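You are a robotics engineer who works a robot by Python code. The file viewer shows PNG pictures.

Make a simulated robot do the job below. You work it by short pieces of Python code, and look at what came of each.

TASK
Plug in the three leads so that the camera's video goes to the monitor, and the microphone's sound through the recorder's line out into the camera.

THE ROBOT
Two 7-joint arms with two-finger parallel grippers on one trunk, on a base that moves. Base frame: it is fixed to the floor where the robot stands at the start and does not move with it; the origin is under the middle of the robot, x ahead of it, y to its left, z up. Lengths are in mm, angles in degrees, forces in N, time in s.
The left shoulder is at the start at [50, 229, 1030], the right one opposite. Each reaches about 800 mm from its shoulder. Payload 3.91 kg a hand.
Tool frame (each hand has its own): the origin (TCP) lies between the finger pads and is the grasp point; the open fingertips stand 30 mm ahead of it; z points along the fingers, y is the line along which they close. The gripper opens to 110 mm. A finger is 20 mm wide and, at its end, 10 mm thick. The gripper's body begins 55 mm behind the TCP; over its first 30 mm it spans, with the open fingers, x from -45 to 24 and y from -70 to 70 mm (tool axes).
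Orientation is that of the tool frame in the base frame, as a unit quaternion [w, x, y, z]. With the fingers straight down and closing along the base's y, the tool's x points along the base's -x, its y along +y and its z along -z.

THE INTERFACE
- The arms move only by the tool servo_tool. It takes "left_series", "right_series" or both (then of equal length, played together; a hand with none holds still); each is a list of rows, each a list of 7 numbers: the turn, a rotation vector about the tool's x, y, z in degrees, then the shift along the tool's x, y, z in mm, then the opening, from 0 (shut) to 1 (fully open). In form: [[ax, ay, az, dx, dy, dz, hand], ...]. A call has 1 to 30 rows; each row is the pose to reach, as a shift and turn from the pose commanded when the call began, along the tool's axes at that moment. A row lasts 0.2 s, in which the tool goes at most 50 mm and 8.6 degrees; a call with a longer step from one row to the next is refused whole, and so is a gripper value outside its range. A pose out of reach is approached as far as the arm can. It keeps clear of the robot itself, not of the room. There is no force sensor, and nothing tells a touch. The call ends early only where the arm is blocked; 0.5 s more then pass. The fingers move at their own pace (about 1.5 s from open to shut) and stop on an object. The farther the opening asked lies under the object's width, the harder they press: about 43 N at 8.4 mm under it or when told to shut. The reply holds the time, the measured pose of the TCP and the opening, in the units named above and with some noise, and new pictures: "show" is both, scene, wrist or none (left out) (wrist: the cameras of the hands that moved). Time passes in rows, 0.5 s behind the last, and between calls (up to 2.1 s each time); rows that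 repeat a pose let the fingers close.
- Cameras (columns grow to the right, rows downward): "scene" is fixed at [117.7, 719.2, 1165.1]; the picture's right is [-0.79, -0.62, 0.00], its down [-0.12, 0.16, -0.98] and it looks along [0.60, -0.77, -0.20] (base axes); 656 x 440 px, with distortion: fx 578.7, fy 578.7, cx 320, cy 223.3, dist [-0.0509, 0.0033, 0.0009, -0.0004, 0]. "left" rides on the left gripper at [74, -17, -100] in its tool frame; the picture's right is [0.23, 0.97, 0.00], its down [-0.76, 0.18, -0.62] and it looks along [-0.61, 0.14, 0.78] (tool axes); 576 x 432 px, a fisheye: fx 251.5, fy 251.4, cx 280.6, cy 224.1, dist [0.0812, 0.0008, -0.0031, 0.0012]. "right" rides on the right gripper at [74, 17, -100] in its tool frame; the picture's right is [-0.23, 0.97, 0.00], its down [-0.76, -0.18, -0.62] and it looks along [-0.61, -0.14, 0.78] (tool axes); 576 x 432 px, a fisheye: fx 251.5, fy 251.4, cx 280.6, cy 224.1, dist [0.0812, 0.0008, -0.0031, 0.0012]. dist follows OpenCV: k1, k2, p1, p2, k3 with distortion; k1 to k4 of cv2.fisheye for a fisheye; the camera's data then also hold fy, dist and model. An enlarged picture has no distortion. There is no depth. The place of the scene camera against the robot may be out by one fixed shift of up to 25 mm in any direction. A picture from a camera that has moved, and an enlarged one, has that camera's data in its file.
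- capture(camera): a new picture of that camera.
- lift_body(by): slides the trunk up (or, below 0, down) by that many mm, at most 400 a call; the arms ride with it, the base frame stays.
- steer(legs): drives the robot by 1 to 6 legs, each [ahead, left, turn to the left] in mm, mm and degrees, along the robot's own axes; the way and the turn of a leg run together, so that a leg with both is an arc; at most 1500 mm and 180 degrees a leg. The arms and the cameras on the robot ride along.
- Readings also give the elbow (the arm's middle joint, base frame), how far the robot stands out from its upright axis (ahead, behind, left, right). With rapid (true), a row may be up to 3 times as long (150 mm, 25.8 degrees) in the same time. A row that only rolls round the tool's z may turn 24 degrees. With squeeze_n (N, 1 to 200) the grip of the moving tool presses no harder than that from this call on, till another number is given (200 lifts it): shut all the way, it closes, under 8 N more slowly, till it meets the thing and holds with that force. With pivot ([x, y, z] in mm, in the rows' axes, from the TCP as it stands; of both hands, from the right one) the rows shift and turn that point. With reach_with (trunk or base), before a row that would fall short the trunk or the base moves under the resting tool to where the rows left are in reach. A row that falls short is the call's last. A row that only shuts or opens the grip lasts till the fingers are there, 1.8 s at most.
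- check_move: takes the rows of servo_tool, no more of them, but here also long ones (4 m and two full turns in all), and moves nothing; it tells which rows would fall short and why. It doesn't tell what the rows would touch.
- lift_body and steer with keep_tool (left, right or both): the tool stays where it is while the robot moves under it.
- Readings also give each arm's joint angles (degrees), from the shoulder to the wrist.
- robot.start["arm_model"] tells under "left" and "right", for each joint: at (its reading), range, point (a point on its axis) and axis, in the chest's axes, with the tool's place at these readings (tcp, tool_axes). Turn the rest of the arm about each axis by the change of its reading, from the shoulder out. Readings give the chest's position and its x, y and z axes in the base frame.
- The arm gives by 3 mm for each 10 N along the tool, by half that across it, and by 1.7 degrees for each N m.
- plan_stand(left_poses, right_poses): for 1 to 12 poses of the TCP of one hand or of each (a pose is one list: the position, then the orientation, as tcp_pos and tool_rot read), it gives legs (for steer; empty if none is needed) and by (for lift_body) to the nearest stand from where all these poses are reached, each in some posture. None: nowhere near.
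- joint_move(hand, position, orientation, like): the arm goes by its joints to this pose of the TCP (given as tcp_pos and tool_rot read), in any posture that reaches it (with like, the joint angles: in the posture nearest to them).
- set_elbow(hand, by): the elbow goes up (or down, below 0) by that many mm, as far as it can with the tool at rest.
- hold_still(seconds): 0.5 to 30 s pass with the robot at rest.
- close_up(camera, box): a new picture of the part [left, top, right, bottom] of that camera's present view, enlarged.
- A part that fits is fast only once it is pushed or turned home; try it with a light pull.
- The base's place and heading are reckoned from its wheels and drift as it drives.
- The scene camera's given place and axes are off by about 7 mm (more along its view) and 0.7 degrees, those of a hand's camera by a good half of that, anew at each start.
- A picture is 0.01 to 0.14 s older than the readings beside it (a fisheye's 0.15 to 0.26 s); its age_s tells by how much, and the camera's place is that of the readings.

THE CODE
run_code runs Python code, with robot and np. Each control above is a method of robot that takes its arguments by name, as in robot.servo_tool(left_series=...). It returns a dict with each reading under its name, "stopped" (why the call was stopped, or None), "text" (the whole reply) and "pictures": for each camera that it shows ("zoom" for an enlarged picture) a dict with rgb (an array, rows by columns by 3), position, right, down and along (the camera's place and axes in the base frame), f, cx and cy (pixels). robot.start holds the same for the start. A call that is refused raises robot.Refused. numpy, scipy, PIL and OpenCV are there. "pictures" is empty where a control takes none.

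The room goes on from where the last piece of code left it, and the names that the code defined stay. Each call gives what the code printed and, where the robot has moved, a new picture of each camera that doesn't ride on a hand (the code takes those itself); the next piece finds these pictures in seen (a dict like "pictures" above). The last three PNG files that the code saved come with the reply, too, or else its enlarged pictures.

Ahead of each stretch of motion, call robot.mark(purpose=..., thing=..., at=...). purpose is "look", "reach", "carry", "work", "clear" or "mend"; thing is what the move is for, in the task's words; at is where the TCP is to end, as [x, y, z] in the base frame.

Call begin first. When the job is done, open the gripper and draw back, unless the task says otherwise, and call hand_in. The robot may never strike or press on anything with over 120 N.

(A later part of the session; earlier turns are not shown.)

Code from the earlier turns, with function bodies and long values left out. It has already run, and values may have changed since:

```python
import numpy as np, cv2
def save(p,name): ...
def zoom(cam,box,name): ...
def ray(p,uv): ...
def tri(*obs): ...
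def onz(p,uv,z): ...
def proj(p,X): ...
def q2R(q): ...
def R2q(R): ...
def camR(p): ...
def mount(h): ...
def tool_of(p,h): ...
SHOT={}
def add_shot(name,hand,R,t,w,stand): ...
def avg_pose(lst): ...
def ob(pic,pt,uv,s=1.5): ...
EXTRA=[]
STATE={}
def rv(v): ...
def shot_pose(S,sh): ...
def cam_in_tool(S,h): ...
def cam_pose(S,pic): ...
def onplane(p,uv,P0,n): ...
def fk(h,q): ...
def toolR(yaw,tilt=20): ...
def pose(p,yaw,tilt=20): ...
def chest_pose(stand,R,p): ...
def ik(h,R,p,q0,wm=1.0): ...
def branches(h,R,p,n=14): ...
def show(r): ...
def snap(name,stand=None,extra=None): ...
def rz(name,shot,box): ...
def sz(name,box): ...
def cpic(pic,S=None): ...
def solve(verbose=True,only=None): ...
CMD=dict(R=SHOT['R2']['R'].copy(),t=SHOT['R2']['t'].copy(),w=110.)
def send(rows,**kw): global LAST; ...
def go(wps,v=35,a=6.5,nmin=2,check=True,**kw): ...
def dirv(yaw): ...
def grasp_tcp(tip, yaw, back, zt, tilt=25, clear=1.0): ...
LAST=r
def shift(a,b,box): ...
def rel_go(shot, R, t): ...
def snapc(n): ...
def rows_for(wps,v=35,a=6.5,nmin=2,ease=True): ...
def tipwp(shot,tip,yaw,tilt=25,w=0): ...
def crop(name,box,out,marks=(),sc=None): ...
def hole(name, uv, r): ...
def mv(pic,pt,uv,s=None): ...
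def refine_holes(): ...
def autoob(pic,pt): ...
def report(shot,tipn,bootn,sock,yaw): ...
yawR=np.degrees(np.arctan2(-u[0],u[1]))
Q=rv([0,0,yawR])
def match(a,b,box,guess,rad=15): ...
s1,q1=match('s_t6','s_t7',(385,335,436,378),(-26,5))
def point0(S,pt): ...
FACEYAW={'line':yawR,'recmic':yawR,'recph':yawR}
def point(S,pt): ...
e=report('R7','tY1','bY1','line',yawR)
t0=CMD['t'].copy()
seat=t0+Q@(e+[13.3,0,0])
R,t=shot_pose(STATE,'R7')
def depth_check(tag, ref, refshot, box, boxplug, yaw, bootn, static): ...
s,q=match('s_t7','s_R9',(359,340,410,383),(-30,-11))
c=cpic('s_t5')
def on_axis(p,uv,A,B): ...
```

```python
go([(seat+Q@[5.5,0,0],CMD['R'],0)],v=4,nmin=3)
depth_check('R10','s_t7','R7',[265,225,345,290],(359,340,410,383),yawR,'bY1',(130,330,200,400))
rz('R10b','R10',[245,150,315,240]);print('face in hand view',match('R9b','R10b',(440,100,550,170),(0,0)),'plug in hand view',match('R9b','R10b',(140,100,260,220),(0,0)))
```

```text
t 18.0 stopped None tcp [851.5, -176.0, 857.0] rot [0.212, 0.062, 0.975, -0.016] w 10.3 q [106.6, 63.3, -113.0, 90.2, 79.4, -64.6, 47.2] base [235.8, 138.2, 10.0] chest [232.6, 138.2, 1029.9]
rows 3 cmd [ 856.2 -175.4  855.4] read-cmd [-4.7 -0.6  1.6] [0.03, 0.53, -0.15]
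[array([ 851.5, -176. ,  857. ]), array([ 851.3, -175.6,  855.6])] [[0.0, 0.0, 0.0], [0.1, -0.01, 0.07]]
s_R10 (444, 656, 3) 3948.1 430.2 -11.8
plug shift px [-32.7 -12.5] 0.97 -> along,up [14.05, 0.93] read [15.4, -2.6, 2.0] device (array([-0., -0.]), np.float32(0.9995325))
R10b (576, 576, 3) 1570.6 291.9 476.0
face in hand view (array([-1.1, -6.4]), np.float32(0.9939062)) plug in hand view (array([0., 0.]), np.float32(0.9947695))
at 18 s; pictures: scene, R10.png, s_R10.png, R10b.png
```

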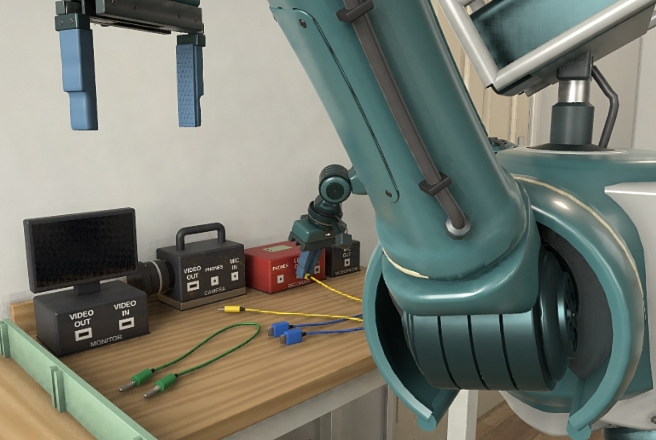

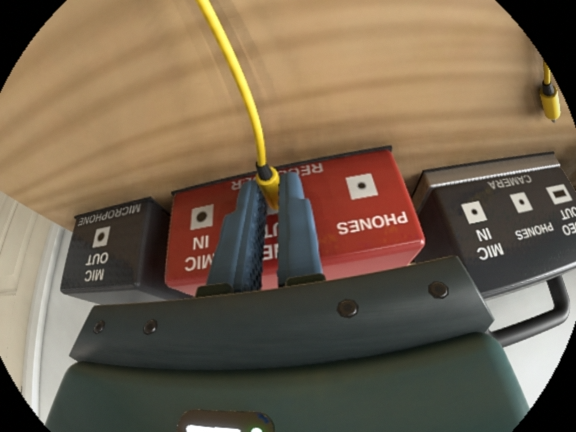

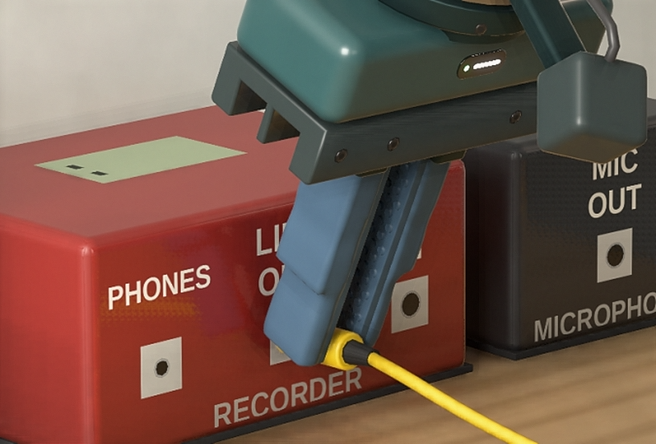

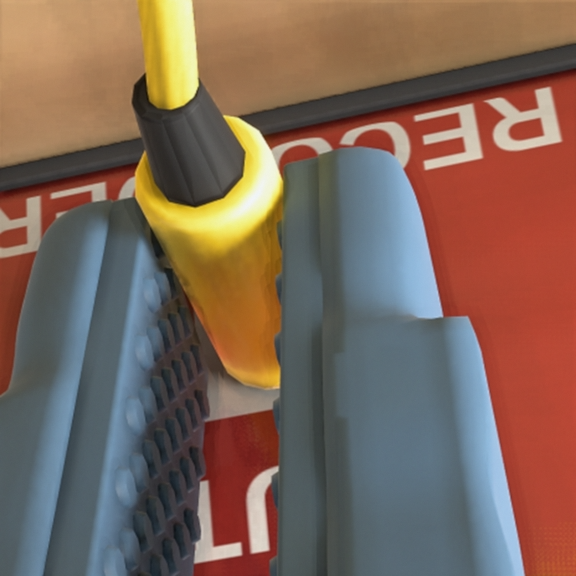

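```python
go([(seat+Q@[8,0,0],CMD['R'],0)],v=4,nmin=3)
depth_check('R11','s_t7','R7',[265,225,345,290],(359,340,410,383),yawR,'bY1',(130,330,200,400))
rz('R11b','R11',[245,150,315,240]);print('face in hand view',match('R10b','R11b',(440,100,550,170),(0,0)),'plug in hand view',match('R10b','R11b',(140,100,260,220),(0,0)))
```

```text
t 18.7 stopped None tcp [851.7, -175.8, 857.1] rot [0.21, 0.064, 0.975, -0.018] w 10.3 q [106.5, 63.0, -112.9, 89.9, 79.5, -64.9, 47.3] base [235.9, 138.2, 10.0] chest [233.6, 140.7, 1029.7]
rows 3 cmd [ 858.7 -175.8  855.4] read-cmd [-7.  -0.   1.7] [-0.13, 0.76, -0.43]
[array([ 851.7, -175.8,  857.1]), array([ 852.5, -173.5,  856.7])] [[0.0, 0.0, 0.0], [-0.0, 0.06, 0.18]]
s_R11 (444, 656, 3) 3948.1 430.2 -11.8
plug shift px [-33.  -12.6] 0.97 -> along,up [14.16, 0.92] read [15.6, -2.4, 2.1] device (array([-0., -0.]), np.float32(0.9993844))
R11b (576, 576, 3) 1570.6 291.9 476.0
face in hand view (array([0.1, 0.7]), np.float32(0.99519116)) plug in hand view (array([-0.2, -0.4]), np.float32(0.99165404))
at 19 s; pictures: scene, R11.png, s_R11.png, R11b.png
```

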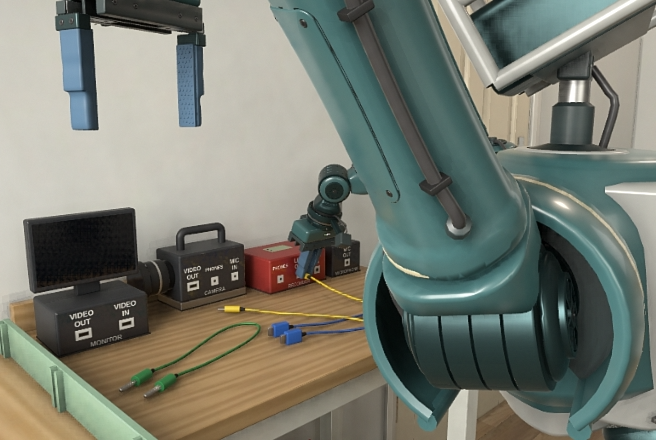

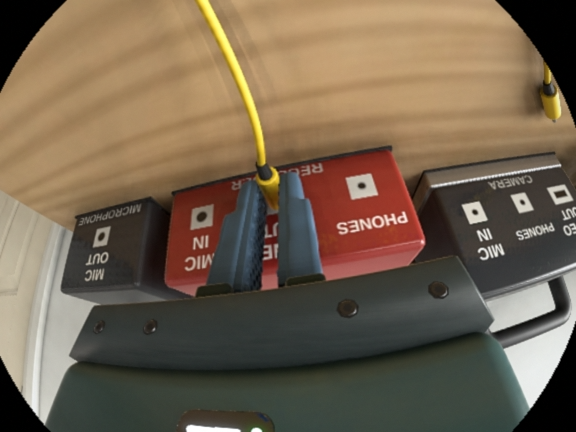

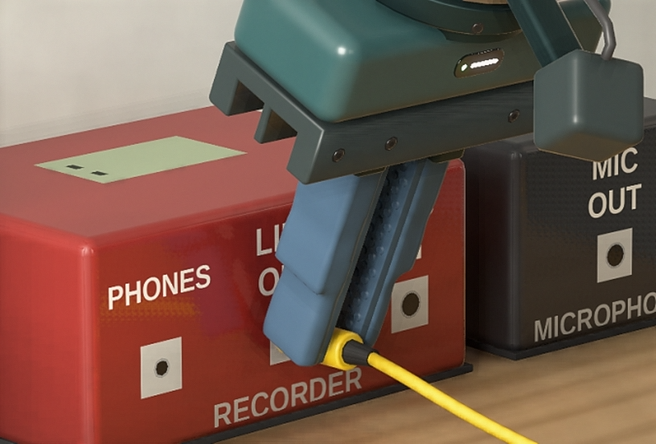

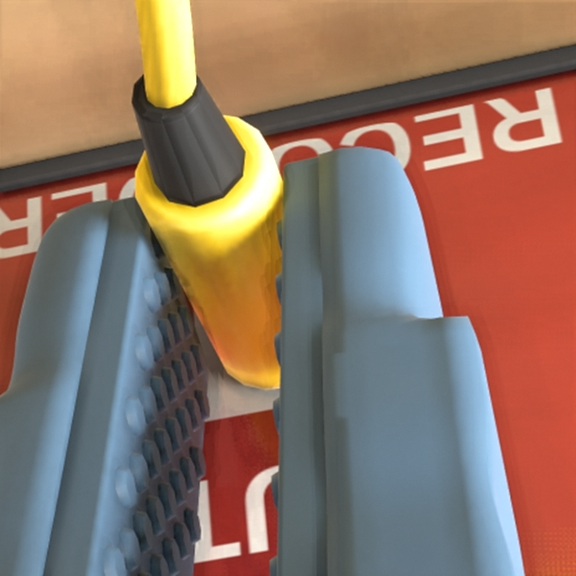

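```python
go([(seat+Q@[-0.6,0,0],CMD['R'],0)],v=5,nmin=3)
depth_check('R12','s_t7','R7',[265,225,345,290],(359,340,410,383),yawR,'bY1',(130,330,200,400))
rz('R12b','R12',[245,150,315,240]);print('face in hand view',match('R10b','R12b',(440,100,550,170),(0,0)),'plug in hand view',match('R10b','R12b',(140,100,260,220),(0,0)))
```

```text
t 19.7 stopped None tcp [851.1, -175.9, 856.5] rot [0.22, 0.061, 0.974, -0.015] w 10.3 q [106.6, 64.0, -112.8, 91.4, 78.1, -64.2, 48.1] base [234.5, 137.2, 9.7] chest [234.3, 138.0, 1029.6]
rows 4 cmd [ 850.2 -174.7  855.4] read-cmd [ 0.9 -1.2  1.1] [0.06, -0.4, -0.0]
[array([ 851.1, -175.9,  856.5]), array([ 850.2, -174.9,  855.1])] [[0.0, 0.0, 0.0], [-0.11, 0.09, -0.03]]
s_R12 (444, 656, 3) 3948.1 430.2 -11.8
plug shift px [-32.8 -10.6] 0.97 -> along,up [14.07, 0.33] read [15.0, -2.5, 1.5] device (array([-0., -0.]), np.float32(0.99932975))
R12b (576, 576, 3) 1570.6 291.9 476.0
face in hand view (array([-0.2,  0. ]), np.float32(0.9969544)) plug in hand view (array([-0. , -0.5]), np.float32(0.9968836))
at 20 s; pictures: scene, R12.png, s_R12.png, R12b.png
```

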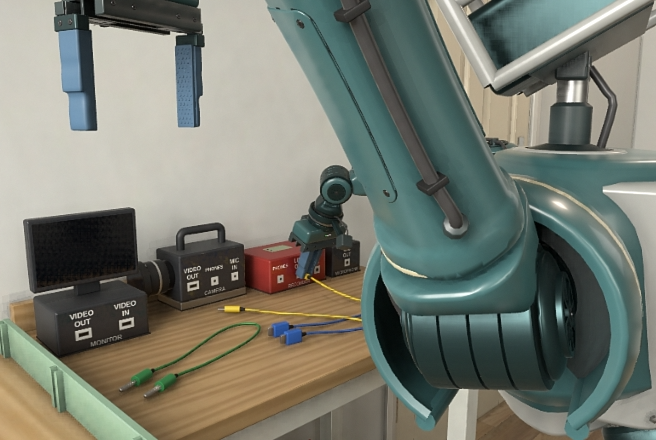

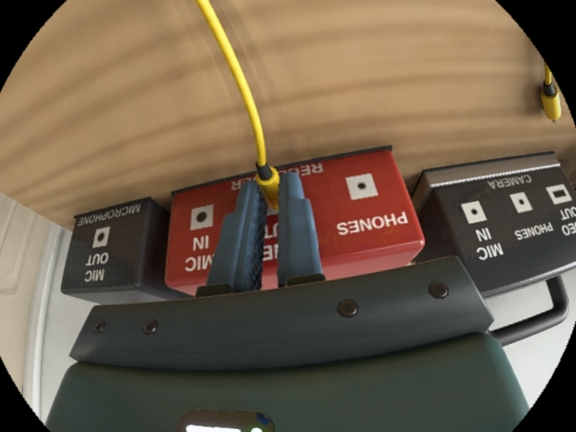

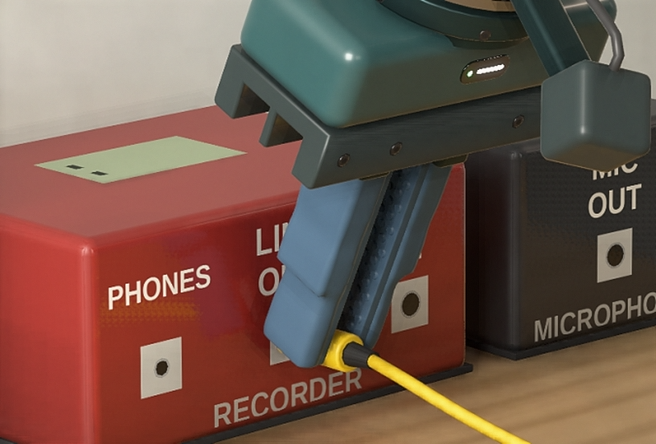

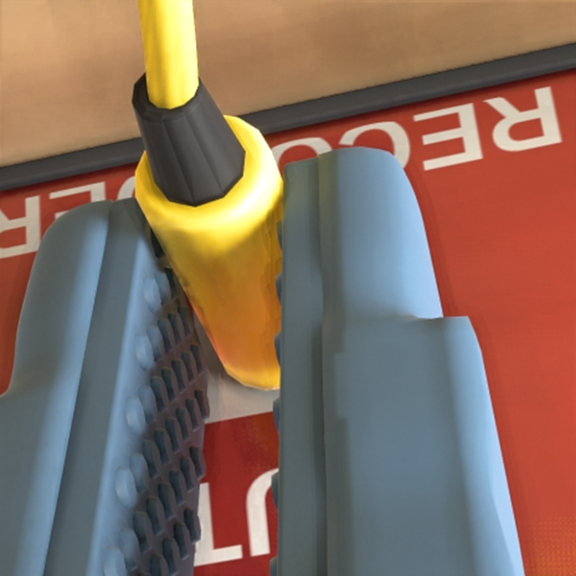

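```python
sz('s_y2',[200,280,280,334]);rz('R12c','R12',[515,50,576,140])
c=cpic('s_y2');m=[proj(c,STATE['P_ytipN']),proj(c,STATE['P_ybootN'])];print(m);crop('s_y2',(120,180,420,300),'c1.png',m)
```

```text
s_y2 (444, 656, 3) 4720.0 982.1 -462.4
R12c (576, 576, 3) 339.9 -153.0 728.7
[array([143. , 239.4]), array([370.4, 238.8])]
at 20 s; pictures: s_y2.png, R12c.png, c1.png
```

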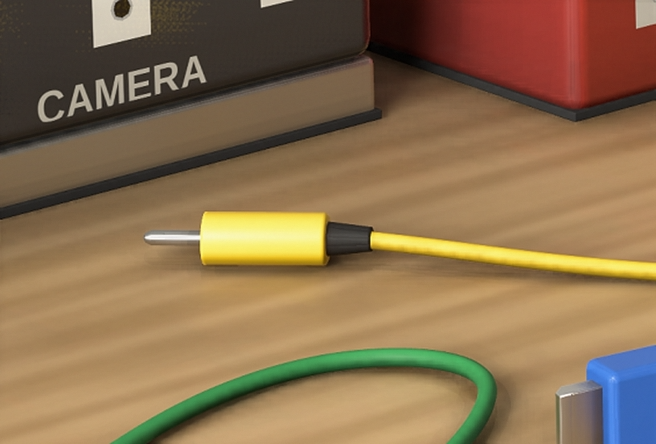

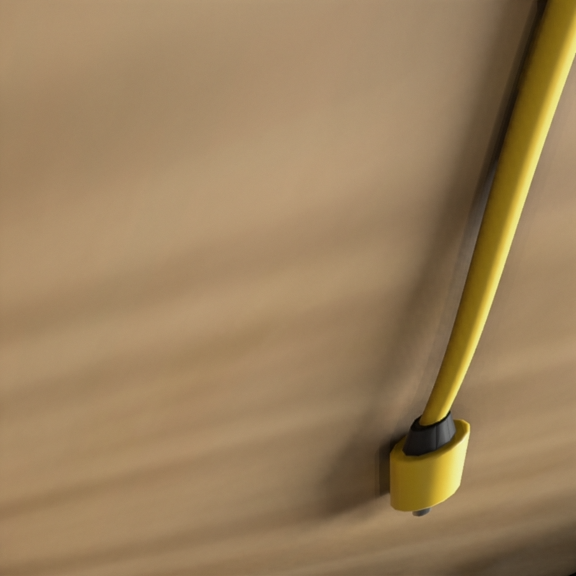

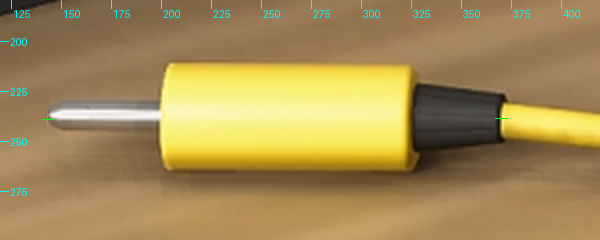

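```python
robot.mark(purpose='clear',thing="yellow plug in the recorder's line out",at=(seat+[0,0,0]).tolist())
def release(t,w):
    d=CMD['R'].T@(np.array(t)-CMD['t']);return send([[0,0,0,*map(float,d),float((10+w)/220)],[0,0,0,*map(float,d),w/110]])
d=STATE['P_ytipN']-STATE['P_ybootN'];yawN=np.degrees(np.arctan2(d[1],d[0]));print(yawN)
tipT=STATE['P_tY1'].copy();tipT[1]=0
gw=tipwp('R5',STATE['P_ytipN']+[0,0,-0.2],yawN,w=28);print(gw[0])
release(seat+Q@[0.6,0,0],28)
robot.mark(purpose='reach',thing='yellow lead, second plug',at=gw[0].tolist())
t0=CMD['t'].copy()
go([(t0+Q@[-12,0,26],CMD['R'],28),((t0+gw[0])/2+[-20,0,45],toolR(14,25),28),(gw[0]+[0,0,24]-dirv(yawN)*8,gw[1],28),gw],v=28)
snapc('R13');rz('R13a','R13',[215,125,345,255]);sz('s_t13',[195,255,285,320]);sz('s_l13',[265,225,345,290])
R,t=shot_pose(STATE,'R13');print('tip in tool',R.T@(STATE['P_ytipN']-t),'boot',R.T@(STATE['P_ybootN']-t))
```

```text
37.1710907476114
[860.5  13.2 835.1]
t 20.7 stopped None tcp [849.6, -176.6, 854.8] rot [0.216, 0.061, 0.974, -0.018] w 28.3 q [106.6, 63.9, -112.8, 91.1, 78.3, -64.6, 47.7] base [234.3, 137.2, 9.7] chest [234.1, 137.9, 1029.6]
rows 2 cmd [ 851.4 -174.8  855.4] read-cmd [-1.8 -1.8 -0.6] [-0.24, 0.07, -0.09]
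t 23.5 stopped None tcp [859.4, 12.4, 834.1] rot [0.203, -0.314, 0.925, 0.067] w 28.3 q [99.4, 45.1, -108.1, 85.3, 92.0, -55.0, 13.1] base [234.3, 137.2, 9.7] chest [234.2, 138.1, 1029.3]
rows 12 cmd [860.5  13.2 835.1] read-cmd [-1.1 -0.8 -1. ] [-0.07, 0.17, 0.12]
[array([859.4,  12.4, 834.1]), array([860.8,  12.9, 836. ])] [[0.0, 0.0, 0.0], [0.13, -0.04, -0.2]]
R13a (576, 576, 3) 1051.1 290.6 441.4
s_t13 (444, 656, 3) 3932.6 873.0 -215.6
s_l13 (444, 656, 3) 3948.1 430.2 -11.8
tip in tool [-24.3   1.4  43. ] boot [22.1  1.6 21. ]
at 23 s; pictures: scene, R13a.png, s_t13.png, s_l13.png
```

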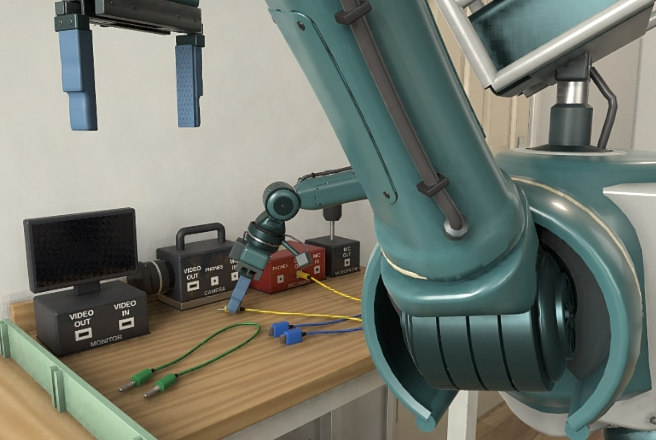

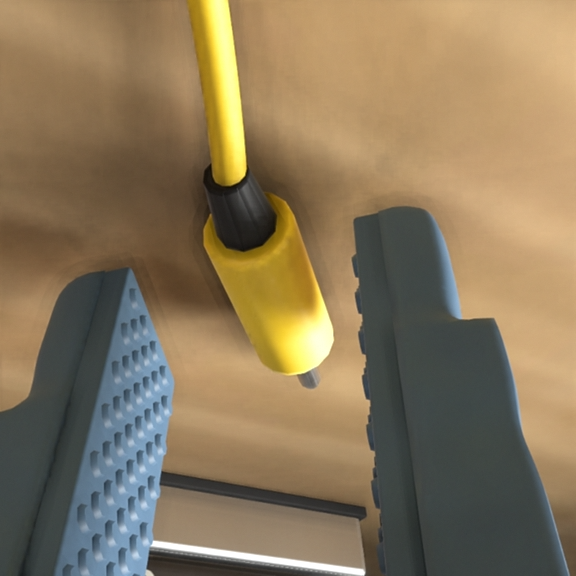

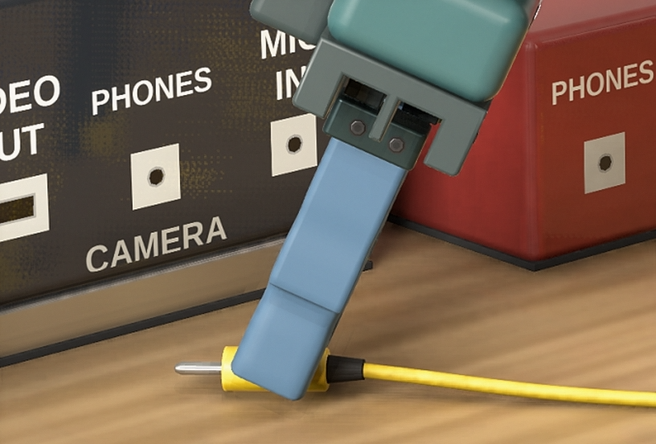

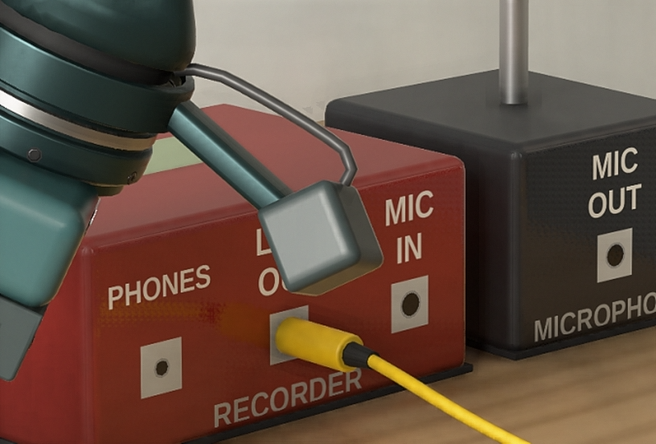

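```python
SHOTSIG=[1,1,1,.25,.25,.25]
for pt,uv,s in [('ytipN',(312,383),3),('ybootN',(228,178),4),(('F','R13',1,-1),(131,267),2),(('F','R13',1,1),(354.5,217),2)]: ob('R13a',pt,uv,s)
ob('s_t13',('F','R13',-1,1,'s'),(357.5,127.5));ob('s_t13',('F','R13',1,1,'s'),(395.5,145))
solve(only=['shot_R13','ytipN'])
R,t=shot_pose(STATE,'R13');print('tip in tool',R.T@(STATE['P_ytipN']-t),'boot',R.T@(STATE['P_ybootN']-t),'true-cmd',t-CMD['t'])
```

```text
shot_R13 [0.4, -0.35, 0.42, 0.02, -0.09, 0.0] +- [0.59, 0.52, 0.52, 0.24, 0.21, 0.24]
P_ytipN [890.97, 38.09, 806.21] +- [0.77, 0.63, 0.77]
rms 0.3595995315355393 cost 24.502456303892224
tip in tool [-23.9   2.1  43.3] boot [22.5  2.2 21.2] true-cmd [ 0.  -0.9  0.4]
at 23 s; pictures: none, as the robot has not moved
```

```python
def close_with(dw):
    d=CMD['R'].T@np.array(dw,float);return send([[0,0,0,*map(float,d),0.22],[0,0,0,*map(float,d),0.2],[0,0,0,*map(float,d),0]])
close_with(R@[0,2.1,0]+[0,0,-2.2])
snapc('R14');rz('R14b','R14',[245,150,315,240]);sz('s_t14',[195,255,285,320])
print('plug in hand vs first',match('R6b','R14b',(140,100,260,220),(0,0),30))
crop('s_t14',(165,310,385,410),'c1.png')
```

```text
t 24.5 stopped None tcp [858.3, 14.0, 832.7] rot [0.203, -0.314, 0.925, 0.067] w 10.6 q [99.2, 45.0, -108.2, 85.7, 91.5, -54.8, 13.7] base [234.3, 137.2, 9.7] chest [234.2, 138.1, 1029.3]
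rows 3 cmd [859.2  14.9 832.9] read-cmd [-0.9 -0.9 -0.2] [-0.07, 0.17, 0.12]
[array([858.3,  14. , 832.7]), array([858.6,  14.6, 833.8])] [[0.0, 0.0, 0.0], [0.09, -0.1, -0.13]]
R14b (576, 576, 3) 1570.6 291.9 476.0
s_t14 (444, 656, 3) 3932.6 873.0 -215.6
plug in hand vs first (array([ 7.3, 14.3]), np.float32(0.8238523))
at 25 s; pictures: scene, R14b.png, s_t14.png, c1.png
```

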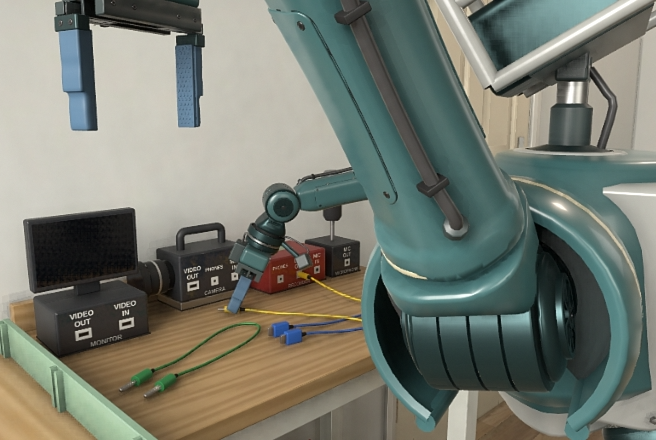

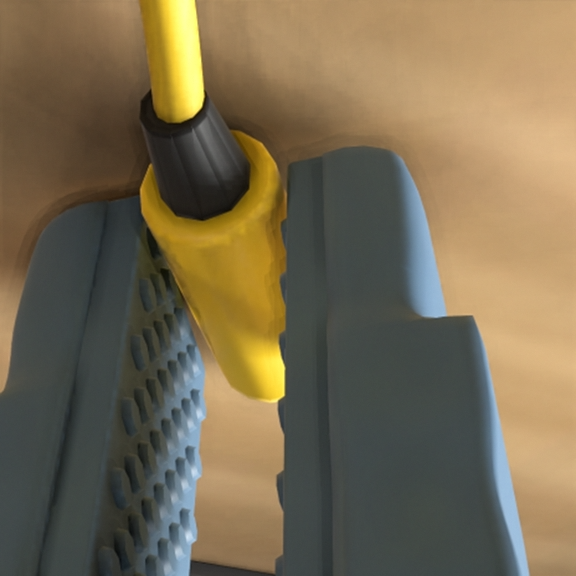

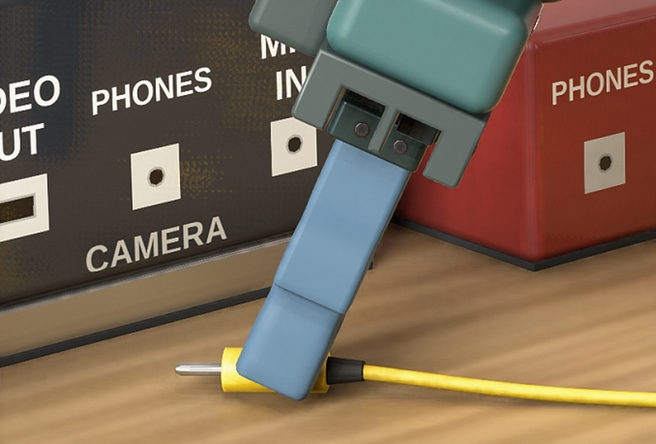

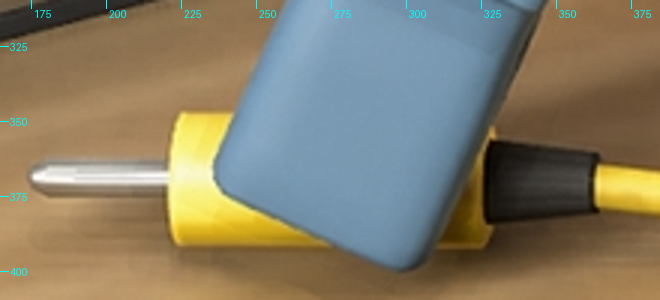

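```python
ob('s_t14',('F','R14',-1,1,'s'),(361.5,129));ob('s_t14',('F','R14',1,1,'s'),(400.5,146.5))
ob('s_t14',('T','R14','tY2'),(174.7,368.8),1);ob('s_t14',('T','R14','bY2'),(363.5,372.3),1);ob('R14b',('T','R14','bY2'),(174,105),4)
STATE['P_tY2']=STATE['P_tY1'].copy();STATE['P_bY2']=STATE['P_bY1'].copy()
EXTRA.append(lambda S:[S['P_tY2'][1]/.3,S['P_bY2'][1]/.3,(S['P_tY2'][1]-S['P_bY2'][1])/.2])
EXTRA.append(lambda S:(point(S,('T','R14','tY2'))-S['P_ytipN'])/[.7,.7,.4])
solve(only=['shot_R14','Y2','P_c'])
tipT=STATE['P_tY2'].copy();ax=STATE['P_tY2']-STATE['P_bY2'];tilt=np.degrees(np.arctan2(ax[2],-ax[0]));print('tilt for level plug',tilt)
u=STATE['P_cvout']-STATE['P_cmic'];yawC=np.degrees(np.arctan2(-u[0],u[1]));print(yawC)
yawC=-7.4;FACEYAW.update(cmic=yawC,cph=yawC,cvout=yawC)
S=STATE['P_cmic'];n=dirv(yawC)
wps=[tipwp('R14',(887,26,830),31),tipwp('R14',S-n*24+[0,14,1],yawC+7,tilt),tipwp('R14',S-n*5,yawC,tilt)]
robot.mark(purpose='carry',thing="yellow lead's other plug to the camera's mic in",at=wps[-1][0].tolist())
go(wps,v=22)
snapc('R15');rz('R15a','R15',[150,110,400,290]);rz('R15b','R15',[245,150,315,240]);sz('s_t15',[200,235,280,300])
R,t=shot_pose(STATE,'R15');c=cpic('s_t15');m=[proj(c,t+R@STATE['P_tY2']),proj(c,t+R@STATE['P_bY2']),proj(c,S)];print(m)
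crop('s_t15',(270,235,450,335),'c1.png',m)
```

```text
shot_R14 [0.34, -0.29, -0.06, -0.02, -0.02, -0.02] +- [0.61, 0.57, 0.5, 0.24, 0.23, 0.25]
P_cvout [941.25, 51.2, 844.22] +- [1.08, 0.86, 0.82]
P_cmic [928.74, -43.54, 844.28] +- [0.73, 0.46, 0.63]
P_cph [934.91, 3.82, 844.29] +- [0.74, 0.53, 0.64]
P_tY2 [-25.06, 0.01, 41.06] +- [0.53, 0.21, 0.72]
P_bY2 [21.66, 0.03, 20.18] +- [0.34, 0.19, 0.7]
rms 0.35394977234318786 cost 24.84964216713955
tilt for level plug 24.075725256210877
-7.526915158221608
t 26.8 stopped None tcp [883.3, -36.6, 869.6] rot [0.209, 0.062, 0.976, -0.013] w 10.6 q [105.8, 41.9, -112.3, 82.0, 82.5, -67.0, 59.7] base [234.3, 137.2, 9.7] chest [234.2, 138.1, 1029.5]
rows 10 cmd [884.9 -36.9 871.2] read-cmd [-1.6  0.3 -1.6] [-0.03, -0.0, 0.17]
[array([883.3, -36.6, 869.6]), array([884.7, -35.8, 869.8])] [[0.0, 0.0, 0.0], [0.07, 0.19, 0.01]]
R15a (576, 576, 3) 511.8 302.6 346.6
R15b (576, 576, 3) 1570.6 291.9 476.0
s_t15 (444, 656, 3) 3943.0 874.2 -79.8
[array([301.3, 292. ]), array([410.9, 328.7]), array([294.1, 280.8])]
at 27 s; pictures: scene, R15b.png, s_t15.png, c1.png
```

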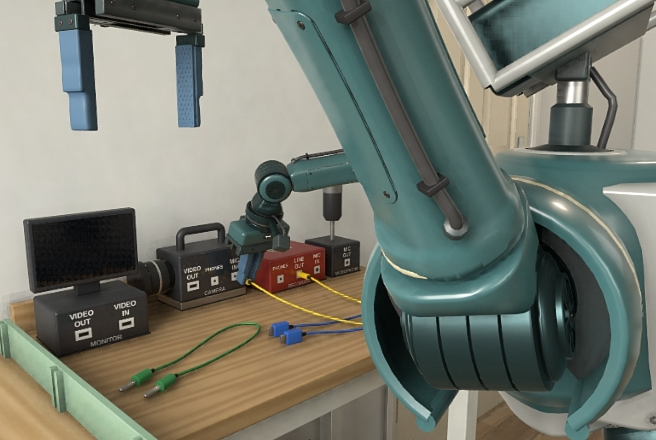

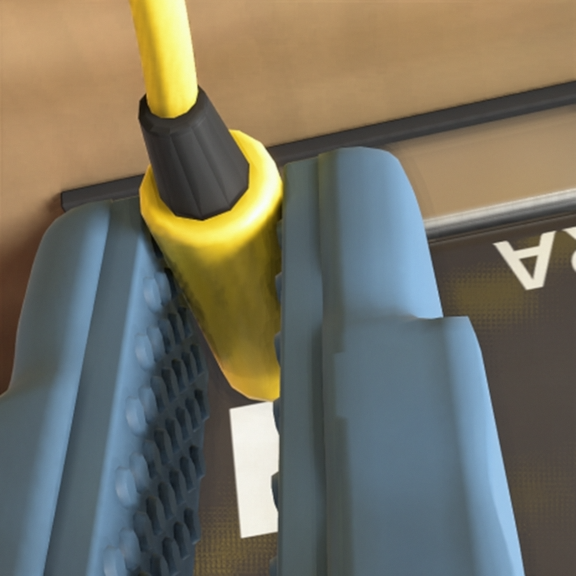

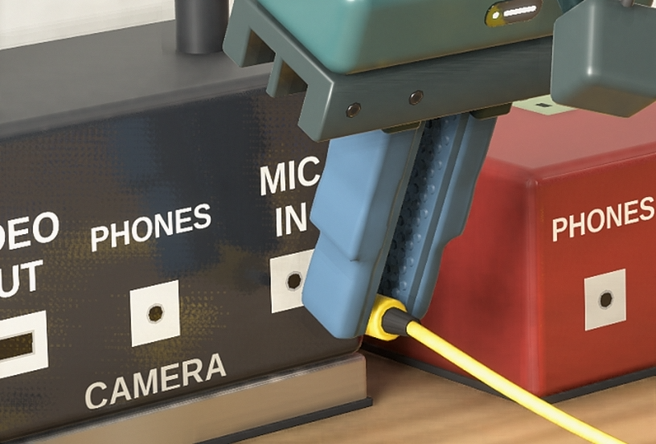

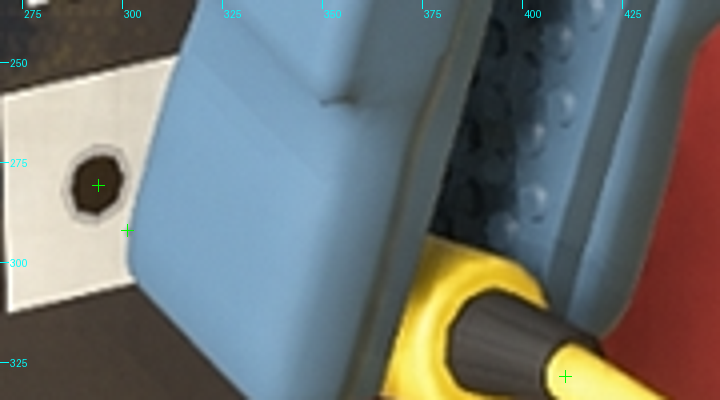

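```python
autoob('R15a','cph')
for pt in ['cmic','cph']: autoob('s_t15',pt)
ob('R15b',('C',None,'cmic',-8,-8.1),(229.5,408),2);ob('R15b',('C',None,'cmic',-8,8.1),(240.5,538),2)
ob('s_t15',('T','R15','bY2'),(411,327.5),1);ob('R15b',('T','R15','bY2'),(172,101),4)
for pic,sh,l in [('s_t6','R6',[(405,162),(458,150),(580,123)]),('s_t7','R7',[(378,168),(430,157),(552,129)]),('s_t15','R15',[(353,110),(415,97)]),('s_t2','R2',[(381,82),(423,73),(519,55)])]:
    for nm,uv in zip(['rs1','rs2','rs3'],l):
        if nm!='rs3': ob(pic,('T',sh,nm),uv,1)
ob('R6a',('T','R6','rs2'),(447,526),2)
STATE['P_rs1']=np.array([24,42,-62.]);STATE['P_rs2']=np.array([24,25,-62.])
EXTRA.append(lambda S:(S['P_rs1']-S['P_rs2'])[[0,2]]/.2)
solve(only=['shot_R15','Y2','P_c','rs','cam_r'])
e=report('R15','tY2','bY2','cmic',yawC)
```

```text
R15a cph pred [451.4 313.6] found [450.7 313.4]
s_t15 cmic pred [294.1 280.8] found [293.8 280.7]
s_t15 cph pred [155.4 313.3] found [155.1 313.1]
cam_right [-1.91, 4.51, 6.6, -0.17, -0.23, 0.1] +- [0.5, 0.39, 0.63, 0.16, 0.14, 0.11]
shot_R15 [-0.34, 0.11, 0.15, 0.08, 0.01, -0.02] +- [0.54, 0.46, 0.41, 0.18, 0.15, 0.19]
P_cvout [941.34, 51.15, 844.18] +- [1.04, 0.82, 0.8]
P_cmic [928.9, -43.49, 844.28] +- [0.64, 0.42, 0.59]
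P_cph [934.98, 3.84, 844.27] +- [0.66, 0.47, 0.61]
P_tY2 [-25.03, 0.03, 41.01] +- [0.49, 0.2, 0.68]
P_bY2 [21.69, 0.06, 20.08] +- [0.29, 0.18, 0.63]
P_rs1 [23.49, 45.62, -64.41] +- [0.42, 0.48, 0.55]
P_rs2 [23.5, 25.14, -64.43] +- [0.4, 0.33, 0.53]
rms 0.3693234651683332 cost 28.00753725882007
socket-tip (along,left,up) [6.24, -1.67, 1.69] axis yaw -7.31 pitch -0.08
at 27 s; pictures: none, as the robot has not moved
```

```python
Q=rv([0,0,yawC]);t0=CMD['t'].copy();seat=t0+Q@(e+[14.2,0,0])
robot.mark(purpose='work',thing="yellow plug into the camera's mic in",at=seat.tolist())
go([(t0+Q@(e*[.45,1,1]),CMD['R'],0),(t0+Q@(e+[3,0,0]),CMD['R'],0)],v=2.5,nmin=4)
depth_check('R16','s_t15','R15',[200,235,280,300],(368,297,416,340),yawC,'bY2',(125,275,190,350))
rz('R16a','R16',[150,110,400,290]);rz('R16b','R16',[245,150,315,240]);autoob('R16a','cph')
```

```text
t 28.5 stopped None tcp [893.1, -40.1, 871.1] rot [0.208, 0.06, 0.976, -0.012] w 10.6 q [105.2, 41.2, -111.6, 79.1, 83.4, -66.9, 57.2] base [234.3, 137.2, 9.7] chest [234.2, 138.3, 1029.5]
rows 7 cmd [893.8 -39.7 872.9] read-cmd [-0.7 -0.4 -1.8] [0.04, 0.1, 0.42]
[array([893.1, -40.1, 871.1]), array([893.1, -38.3, 871.3])] [[0.0, 0.0, 0.0], [0.18, 0.06, -0.02]]
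s_R16 (444, 656, 3) 3943.0 874.2 -79.8
plug shift px [-16.8 -14.9] 0.99 -> along,up [7.53, 2.69] read [9.5, -2.7, 1.4] device (array([-0., -0.]), np.float32(0.99962115))
R16a (576, 576, 3) 511.8 302.6 346.6
R16b (576, 576, 3) 1570.6 291.9 476.0
R16a cph pred [456.7 293.4] found [456.6 292.7]
at 29 s; pictures: scene, s_R16.png, R16a.png, R16b.png
```

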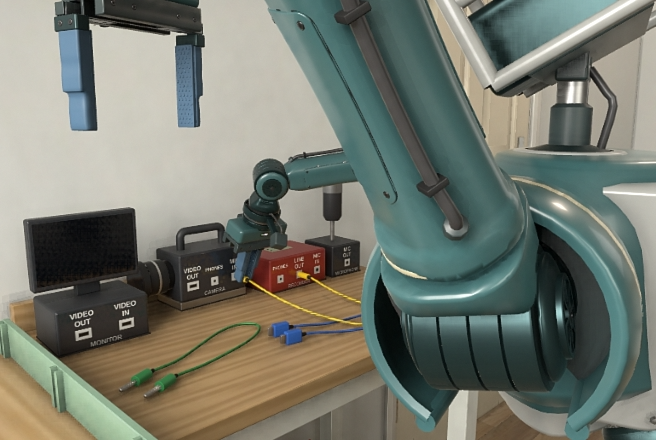

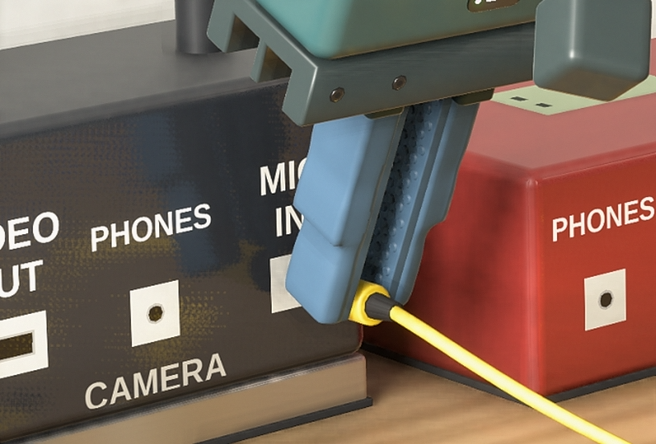

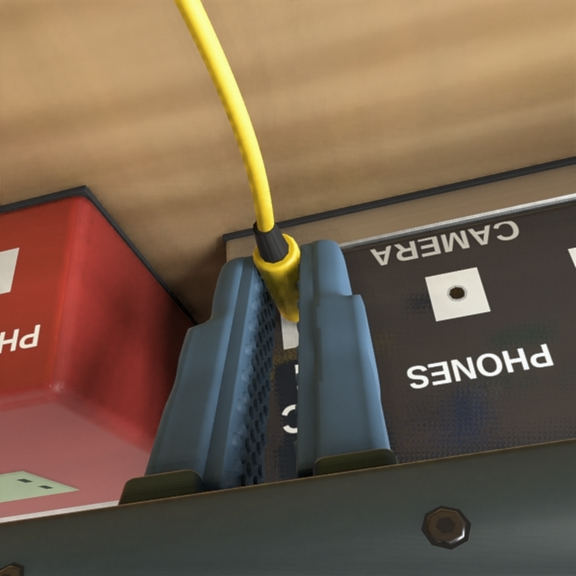

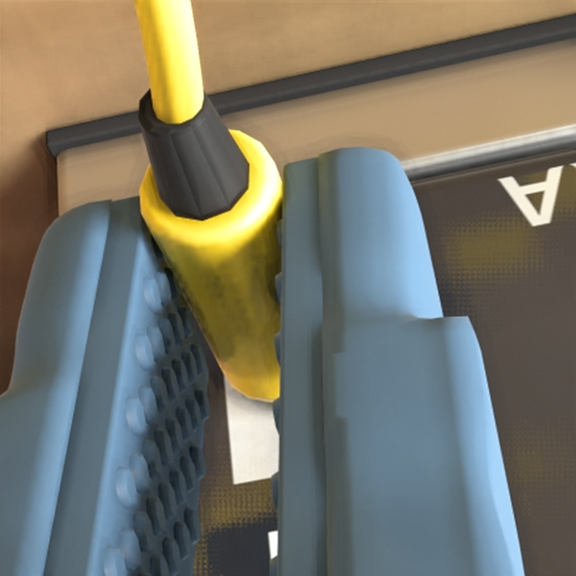

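```python
ob('s_R16',('T','R16','bY2'),np.array([411,327.5])+[-16.8,-14.9],.8);ob('R16b',('C',None,'cmic',-8,8.1),(233,484),2)
ob('s_R16',('T','R16','rs1'),(337,95),1);ob('s_R16',('T','R16','rs2'),(399,82),1)
solve(only=['shot_R16']);e2=report('R16','tY2','bY2','cmic',yawC)
assert e2[0]<-1.8 and abs(e2[1])<.9 and abs(e2[2])<.9
seat=CMD['t']+Q@[e2[0]+14.2,0,0]
go([(seat+Q@[6.5,0,0],CMD['R'],0)],v=4,nmin=4)
depth_check('R17','s_R16','R16',[200,235,280,300],(351,282,399,325),yawC,'bY2',(125,275,190,350))
rz('R17b','R17',[245,150,315,240]);print('needed',14.2+e2[0])
```

```text
shot_R16 [0.07, -0.08, 0.29, 0.12, 0.14, 0.01] +- [0.52, 0.43, 0.4, 0.18, 0.16, 0.2]
rms 0.38329102542325927 cost 30.48264233060948
socket-tip (along,left,up) [-3.56, -0.04, 0.06] axis yaw -7.07 pitch -0.3
t 30.2 stopped None tcp [905.2, -40.9, 872.2] rot [0.2, 0.062, 0.978, -0.013] w 10.6 q [105.6, 38.7, -113.0, 74.0, 86.6, -66.6, 54.1] base [234.3, 137.2, 9.7] chest [234.0, 138.5, 1025.8]
rows 7 cmd [910.8 -41.9 872.9] read-cmd [-5.6  1.  -0.7] [0.04, 1.05, 0.17]
[array([905.2, -40.9, 872.2]), array([906.8, -39.7, 872.5])] [[0.0, 0.0, 0.0], [-0.01, -0.03, 0.02]]
s_R17 (444, 656, 3) 3943.0 874.2 -79.8
plug shift px [-24.2  -9.3] 0.98 -> along,up [11.11, 0.35] read [12.2, -0.2, 1.0] device (array([ 0.5, -0.8]), np.float32(0.98384035))
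R17b (576, 576, 3) 1570.6 291.9 476.0
needed 10.64441113846564
at 30 s; pictures: scene, R17.png, s_R17.png, R17b.png
```

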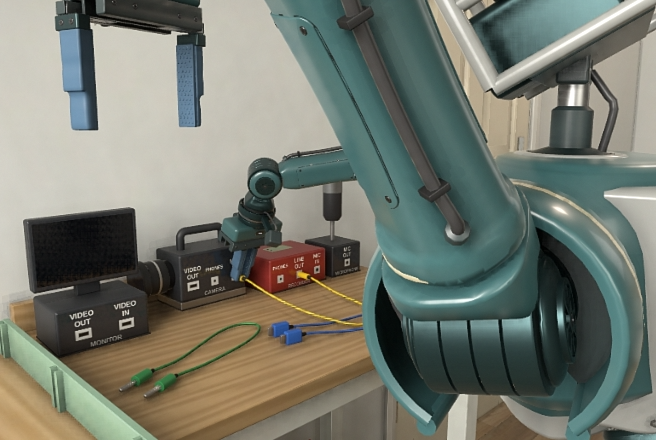

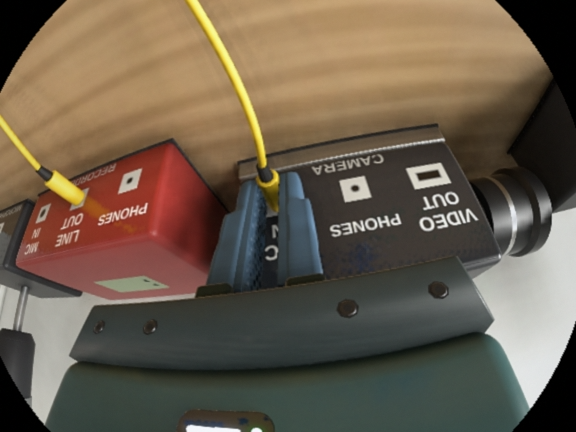

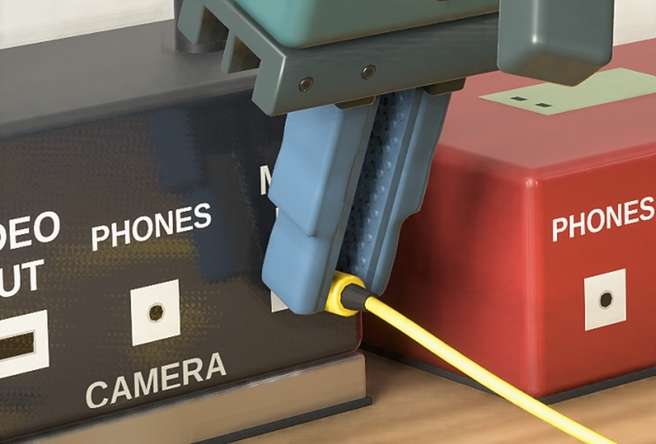

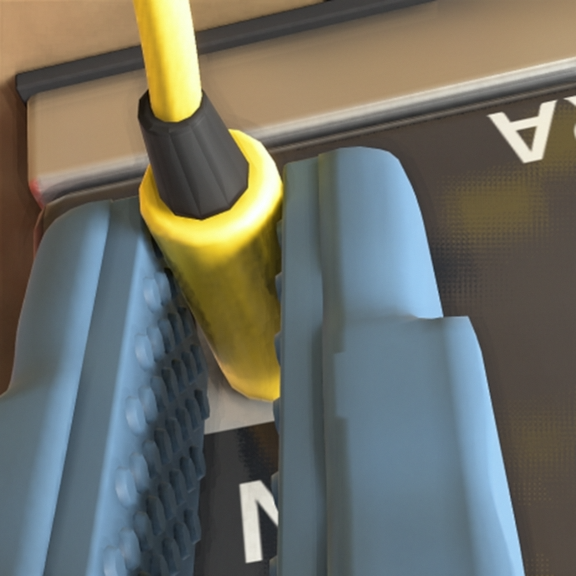

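```python
go([(seat+Q@[-1.4,0,0],CMD['R'],0)],v=5,nmin=3)
depth_check('R18','s_R16','R16',[200,235,280,300],(351,282,399,325),yawC,'bY2',(125,275,190,350))
rz('R18b','R18',[245,150,315,240]);print('face in hand view',match('R17b','R18b',(205,400,272,570),(0,0),5))
for k in ['gtipF','gbootF','gtipN','gbootN','micout','recmic','bbootF','bbootN']: print(k,STATE['P_'+k])
c=cpic('l1');P=np.array([onz(c,uv,803) for uv in [(424,291),(300,275),(190,271),(130,285),(120,300),(140,320),(220,332),(330,325),(429,328)]]);print(P,np.linalg.norm(np.diff(P,axis=0),axis=1).sum())
sz('s_green2',[105,350,205,417]);print(match('s_green','s_green2',(80,110,490,320),(0,0)))
```

```text
t 31.1 stopped None tcp [904.0, -42.1, 870.4] rot [0.21, 0.063, 0.976, -0.012] w 10.6 q [105.9, 39.6, -113.1, 75.9, 85.2, -65.7, 55.6] base [234.5, 137.2, 9.7] chest [235.9, 137.3, 1026.6]
rows 4 cmd [903.  -40.9 872.9] read-cmd [ 1.  -1.2 -2.5] [0.1, -0.12, 0.08]
[array([904. , -42.1, 870.4]), array([905.1, -40.5, 871.9])] [[0.0, 0.0, 0.0], [0.09, 0.06, 0.1]]
s_R18 (444, 656, 3) 3943.0 874.2 -79.8
plug shift px [-24.1  -7. ] 0.99 -> along,up [11.09, -0.31] read [11.2, -1.5, -0.8] device (array([ 0.5, -0.8]), np.float32(0.98377717))
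R18b (576, 576, 3) 1570.6 291.9 476.0
face in hand view (array([1.5, 2.1]), np.float32(0.9901269))
gtipF [742.9 338.2 808.9]
gbootF [759.6 272.8 808.9]
gtipN [704.7 327.2 808.9]
gbootN [721.4 261.9 809.2]
micout [ 854.7 -319.7  828.1]
recmic [ 869.3 -228.8  828.2]
bbootF [714.5  27.6 812.2]
bbootN [676.8  39.6 812.2]
[[727.7 262.6 803. ]
 [732.4 172.5 803. ]
 [746.4  95.1 803. ]
 [770.4  52.7 803. ]
 [787.7  45.1 803. ]
 [805.9  59.1 803. ]
 [805.5 118.3 803. ]
 [778.9 199.3 803. ]
 [765.1 273.1 803. ]] 479.01441119458093
s_green2 (444, 656, 3) 3719.8 1398.2 -816.6
(array([-0., -0.]), np.float32(0.99839824))
at 31 s; pictures: scene, s_R18.png, R18b.png, s_green2.png
```

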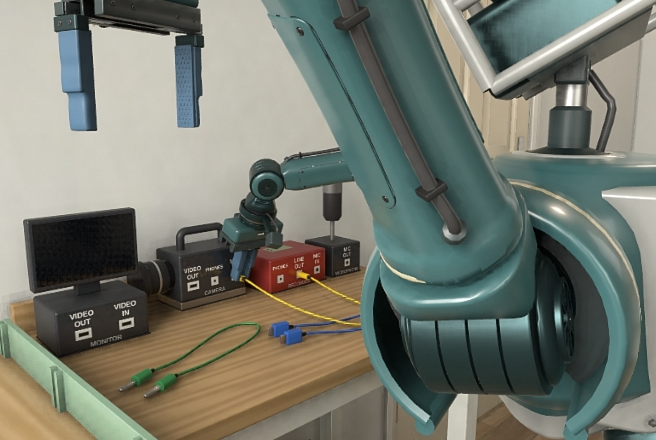

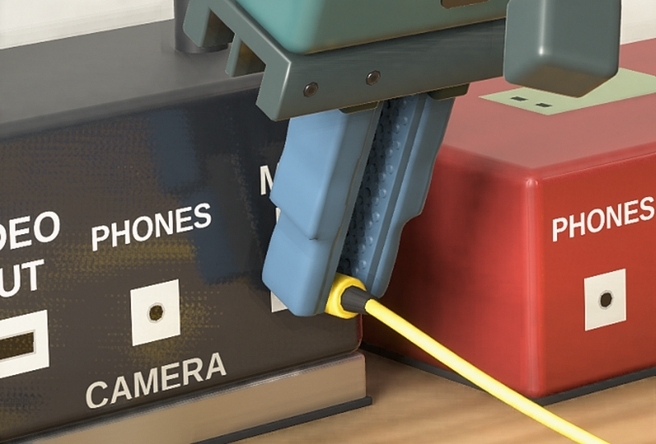

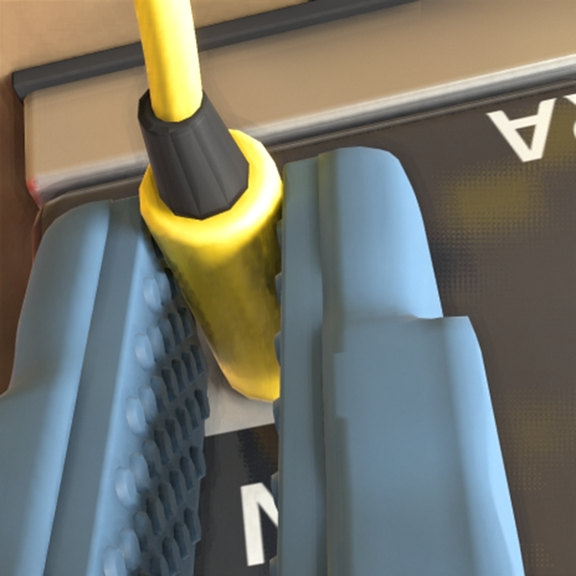

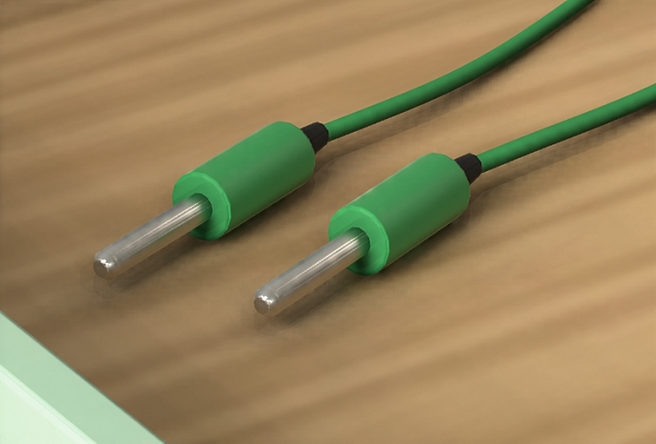

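```python
ZT=800.5
d=STATE['P_gtipF']-STATE['P_gbootF'];yawG=np.degrees(np.arctan2(d[1],d[0]));print(yawG,np.linalg.norm(d))
g=grasp_tcp(STATE['P_gtipF'],yawG,43.5,ZT,clear=4.5);print(g)
robot.mark(purpose='clear',thing="yellow plug in the camera's mic in",at=seat.tolist())
release(seat+Q@[0.2,0,0],30)
t0=CMD['t'].copy()
wps=[(t0+Q@[-14,0,26],CMD['R'],30),((830,80,925),toolR(40,25),32),(g+[0,0,36]-dirv(yawG)*20,toolR(yawG-4,25),32),(g,toolR(yawG,25),32)]
rows=rows_for(wps,v=35,a=7.5);print(robot.check_move(right_series=rows)['text'])
robot.mark(purpose='reach',thing='green lead, first plug',at=g.tolist())
send(rows)
snapc('R19');rz('R19a','R19',[205,110,365,260]);sz('s_t19',[95,310,215,420])
```

```text
104.31689501097397 67.48440817302068
[756.8 283.7 836.4]
t 31.8 stopped None tcp [904.7, -42.6, 872.8] rot [0.208, 0.062, 0.976, -0.014] w 30.6 q [105.9, 39.5, -113.1, 75.4, 85.5, -66.2, 54.9] base [234.3, 137.2, 9.7] chest [234.0, 138.6, 1026.7]
rows 2 cmd [904.6 -41.1 872.9] read-cmd [ 0.1 -1.5 -0.1] [-0.14, 0.12, 0.15]
every row is in reach
t 36.7 stopped None tcp [754.3, 281.3, 834.9] rot [-0.134, 0.771, -0.599, -0.171] w 31.6 q [89.7, 10.1, -94.3, 66.1, 108.2, -66.6, -42.4] base [234.3, 137.2, 9.7] chest [234.2, 138.6, 1030.5]
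rows 23 cmd [756.8 283.7 836.4] read-cmd [-2.5 -2.4 -1.5] [0.11, -0.08, -0.03]
[array([754.3, 281.3, 834.9]), array([754.9, 283.9, 834.1])] [[0.0, 0.0, 0.0], [-0.09, 0.08, -0.16]]
R19a (576, 576, 3) 834.4 271.0 432.1
s_t19 (444, 656, 3) 2290.1 987.0 -344.1
at 37 s; pictures: scene, R19.png, R19a.png, s_t19.png
```

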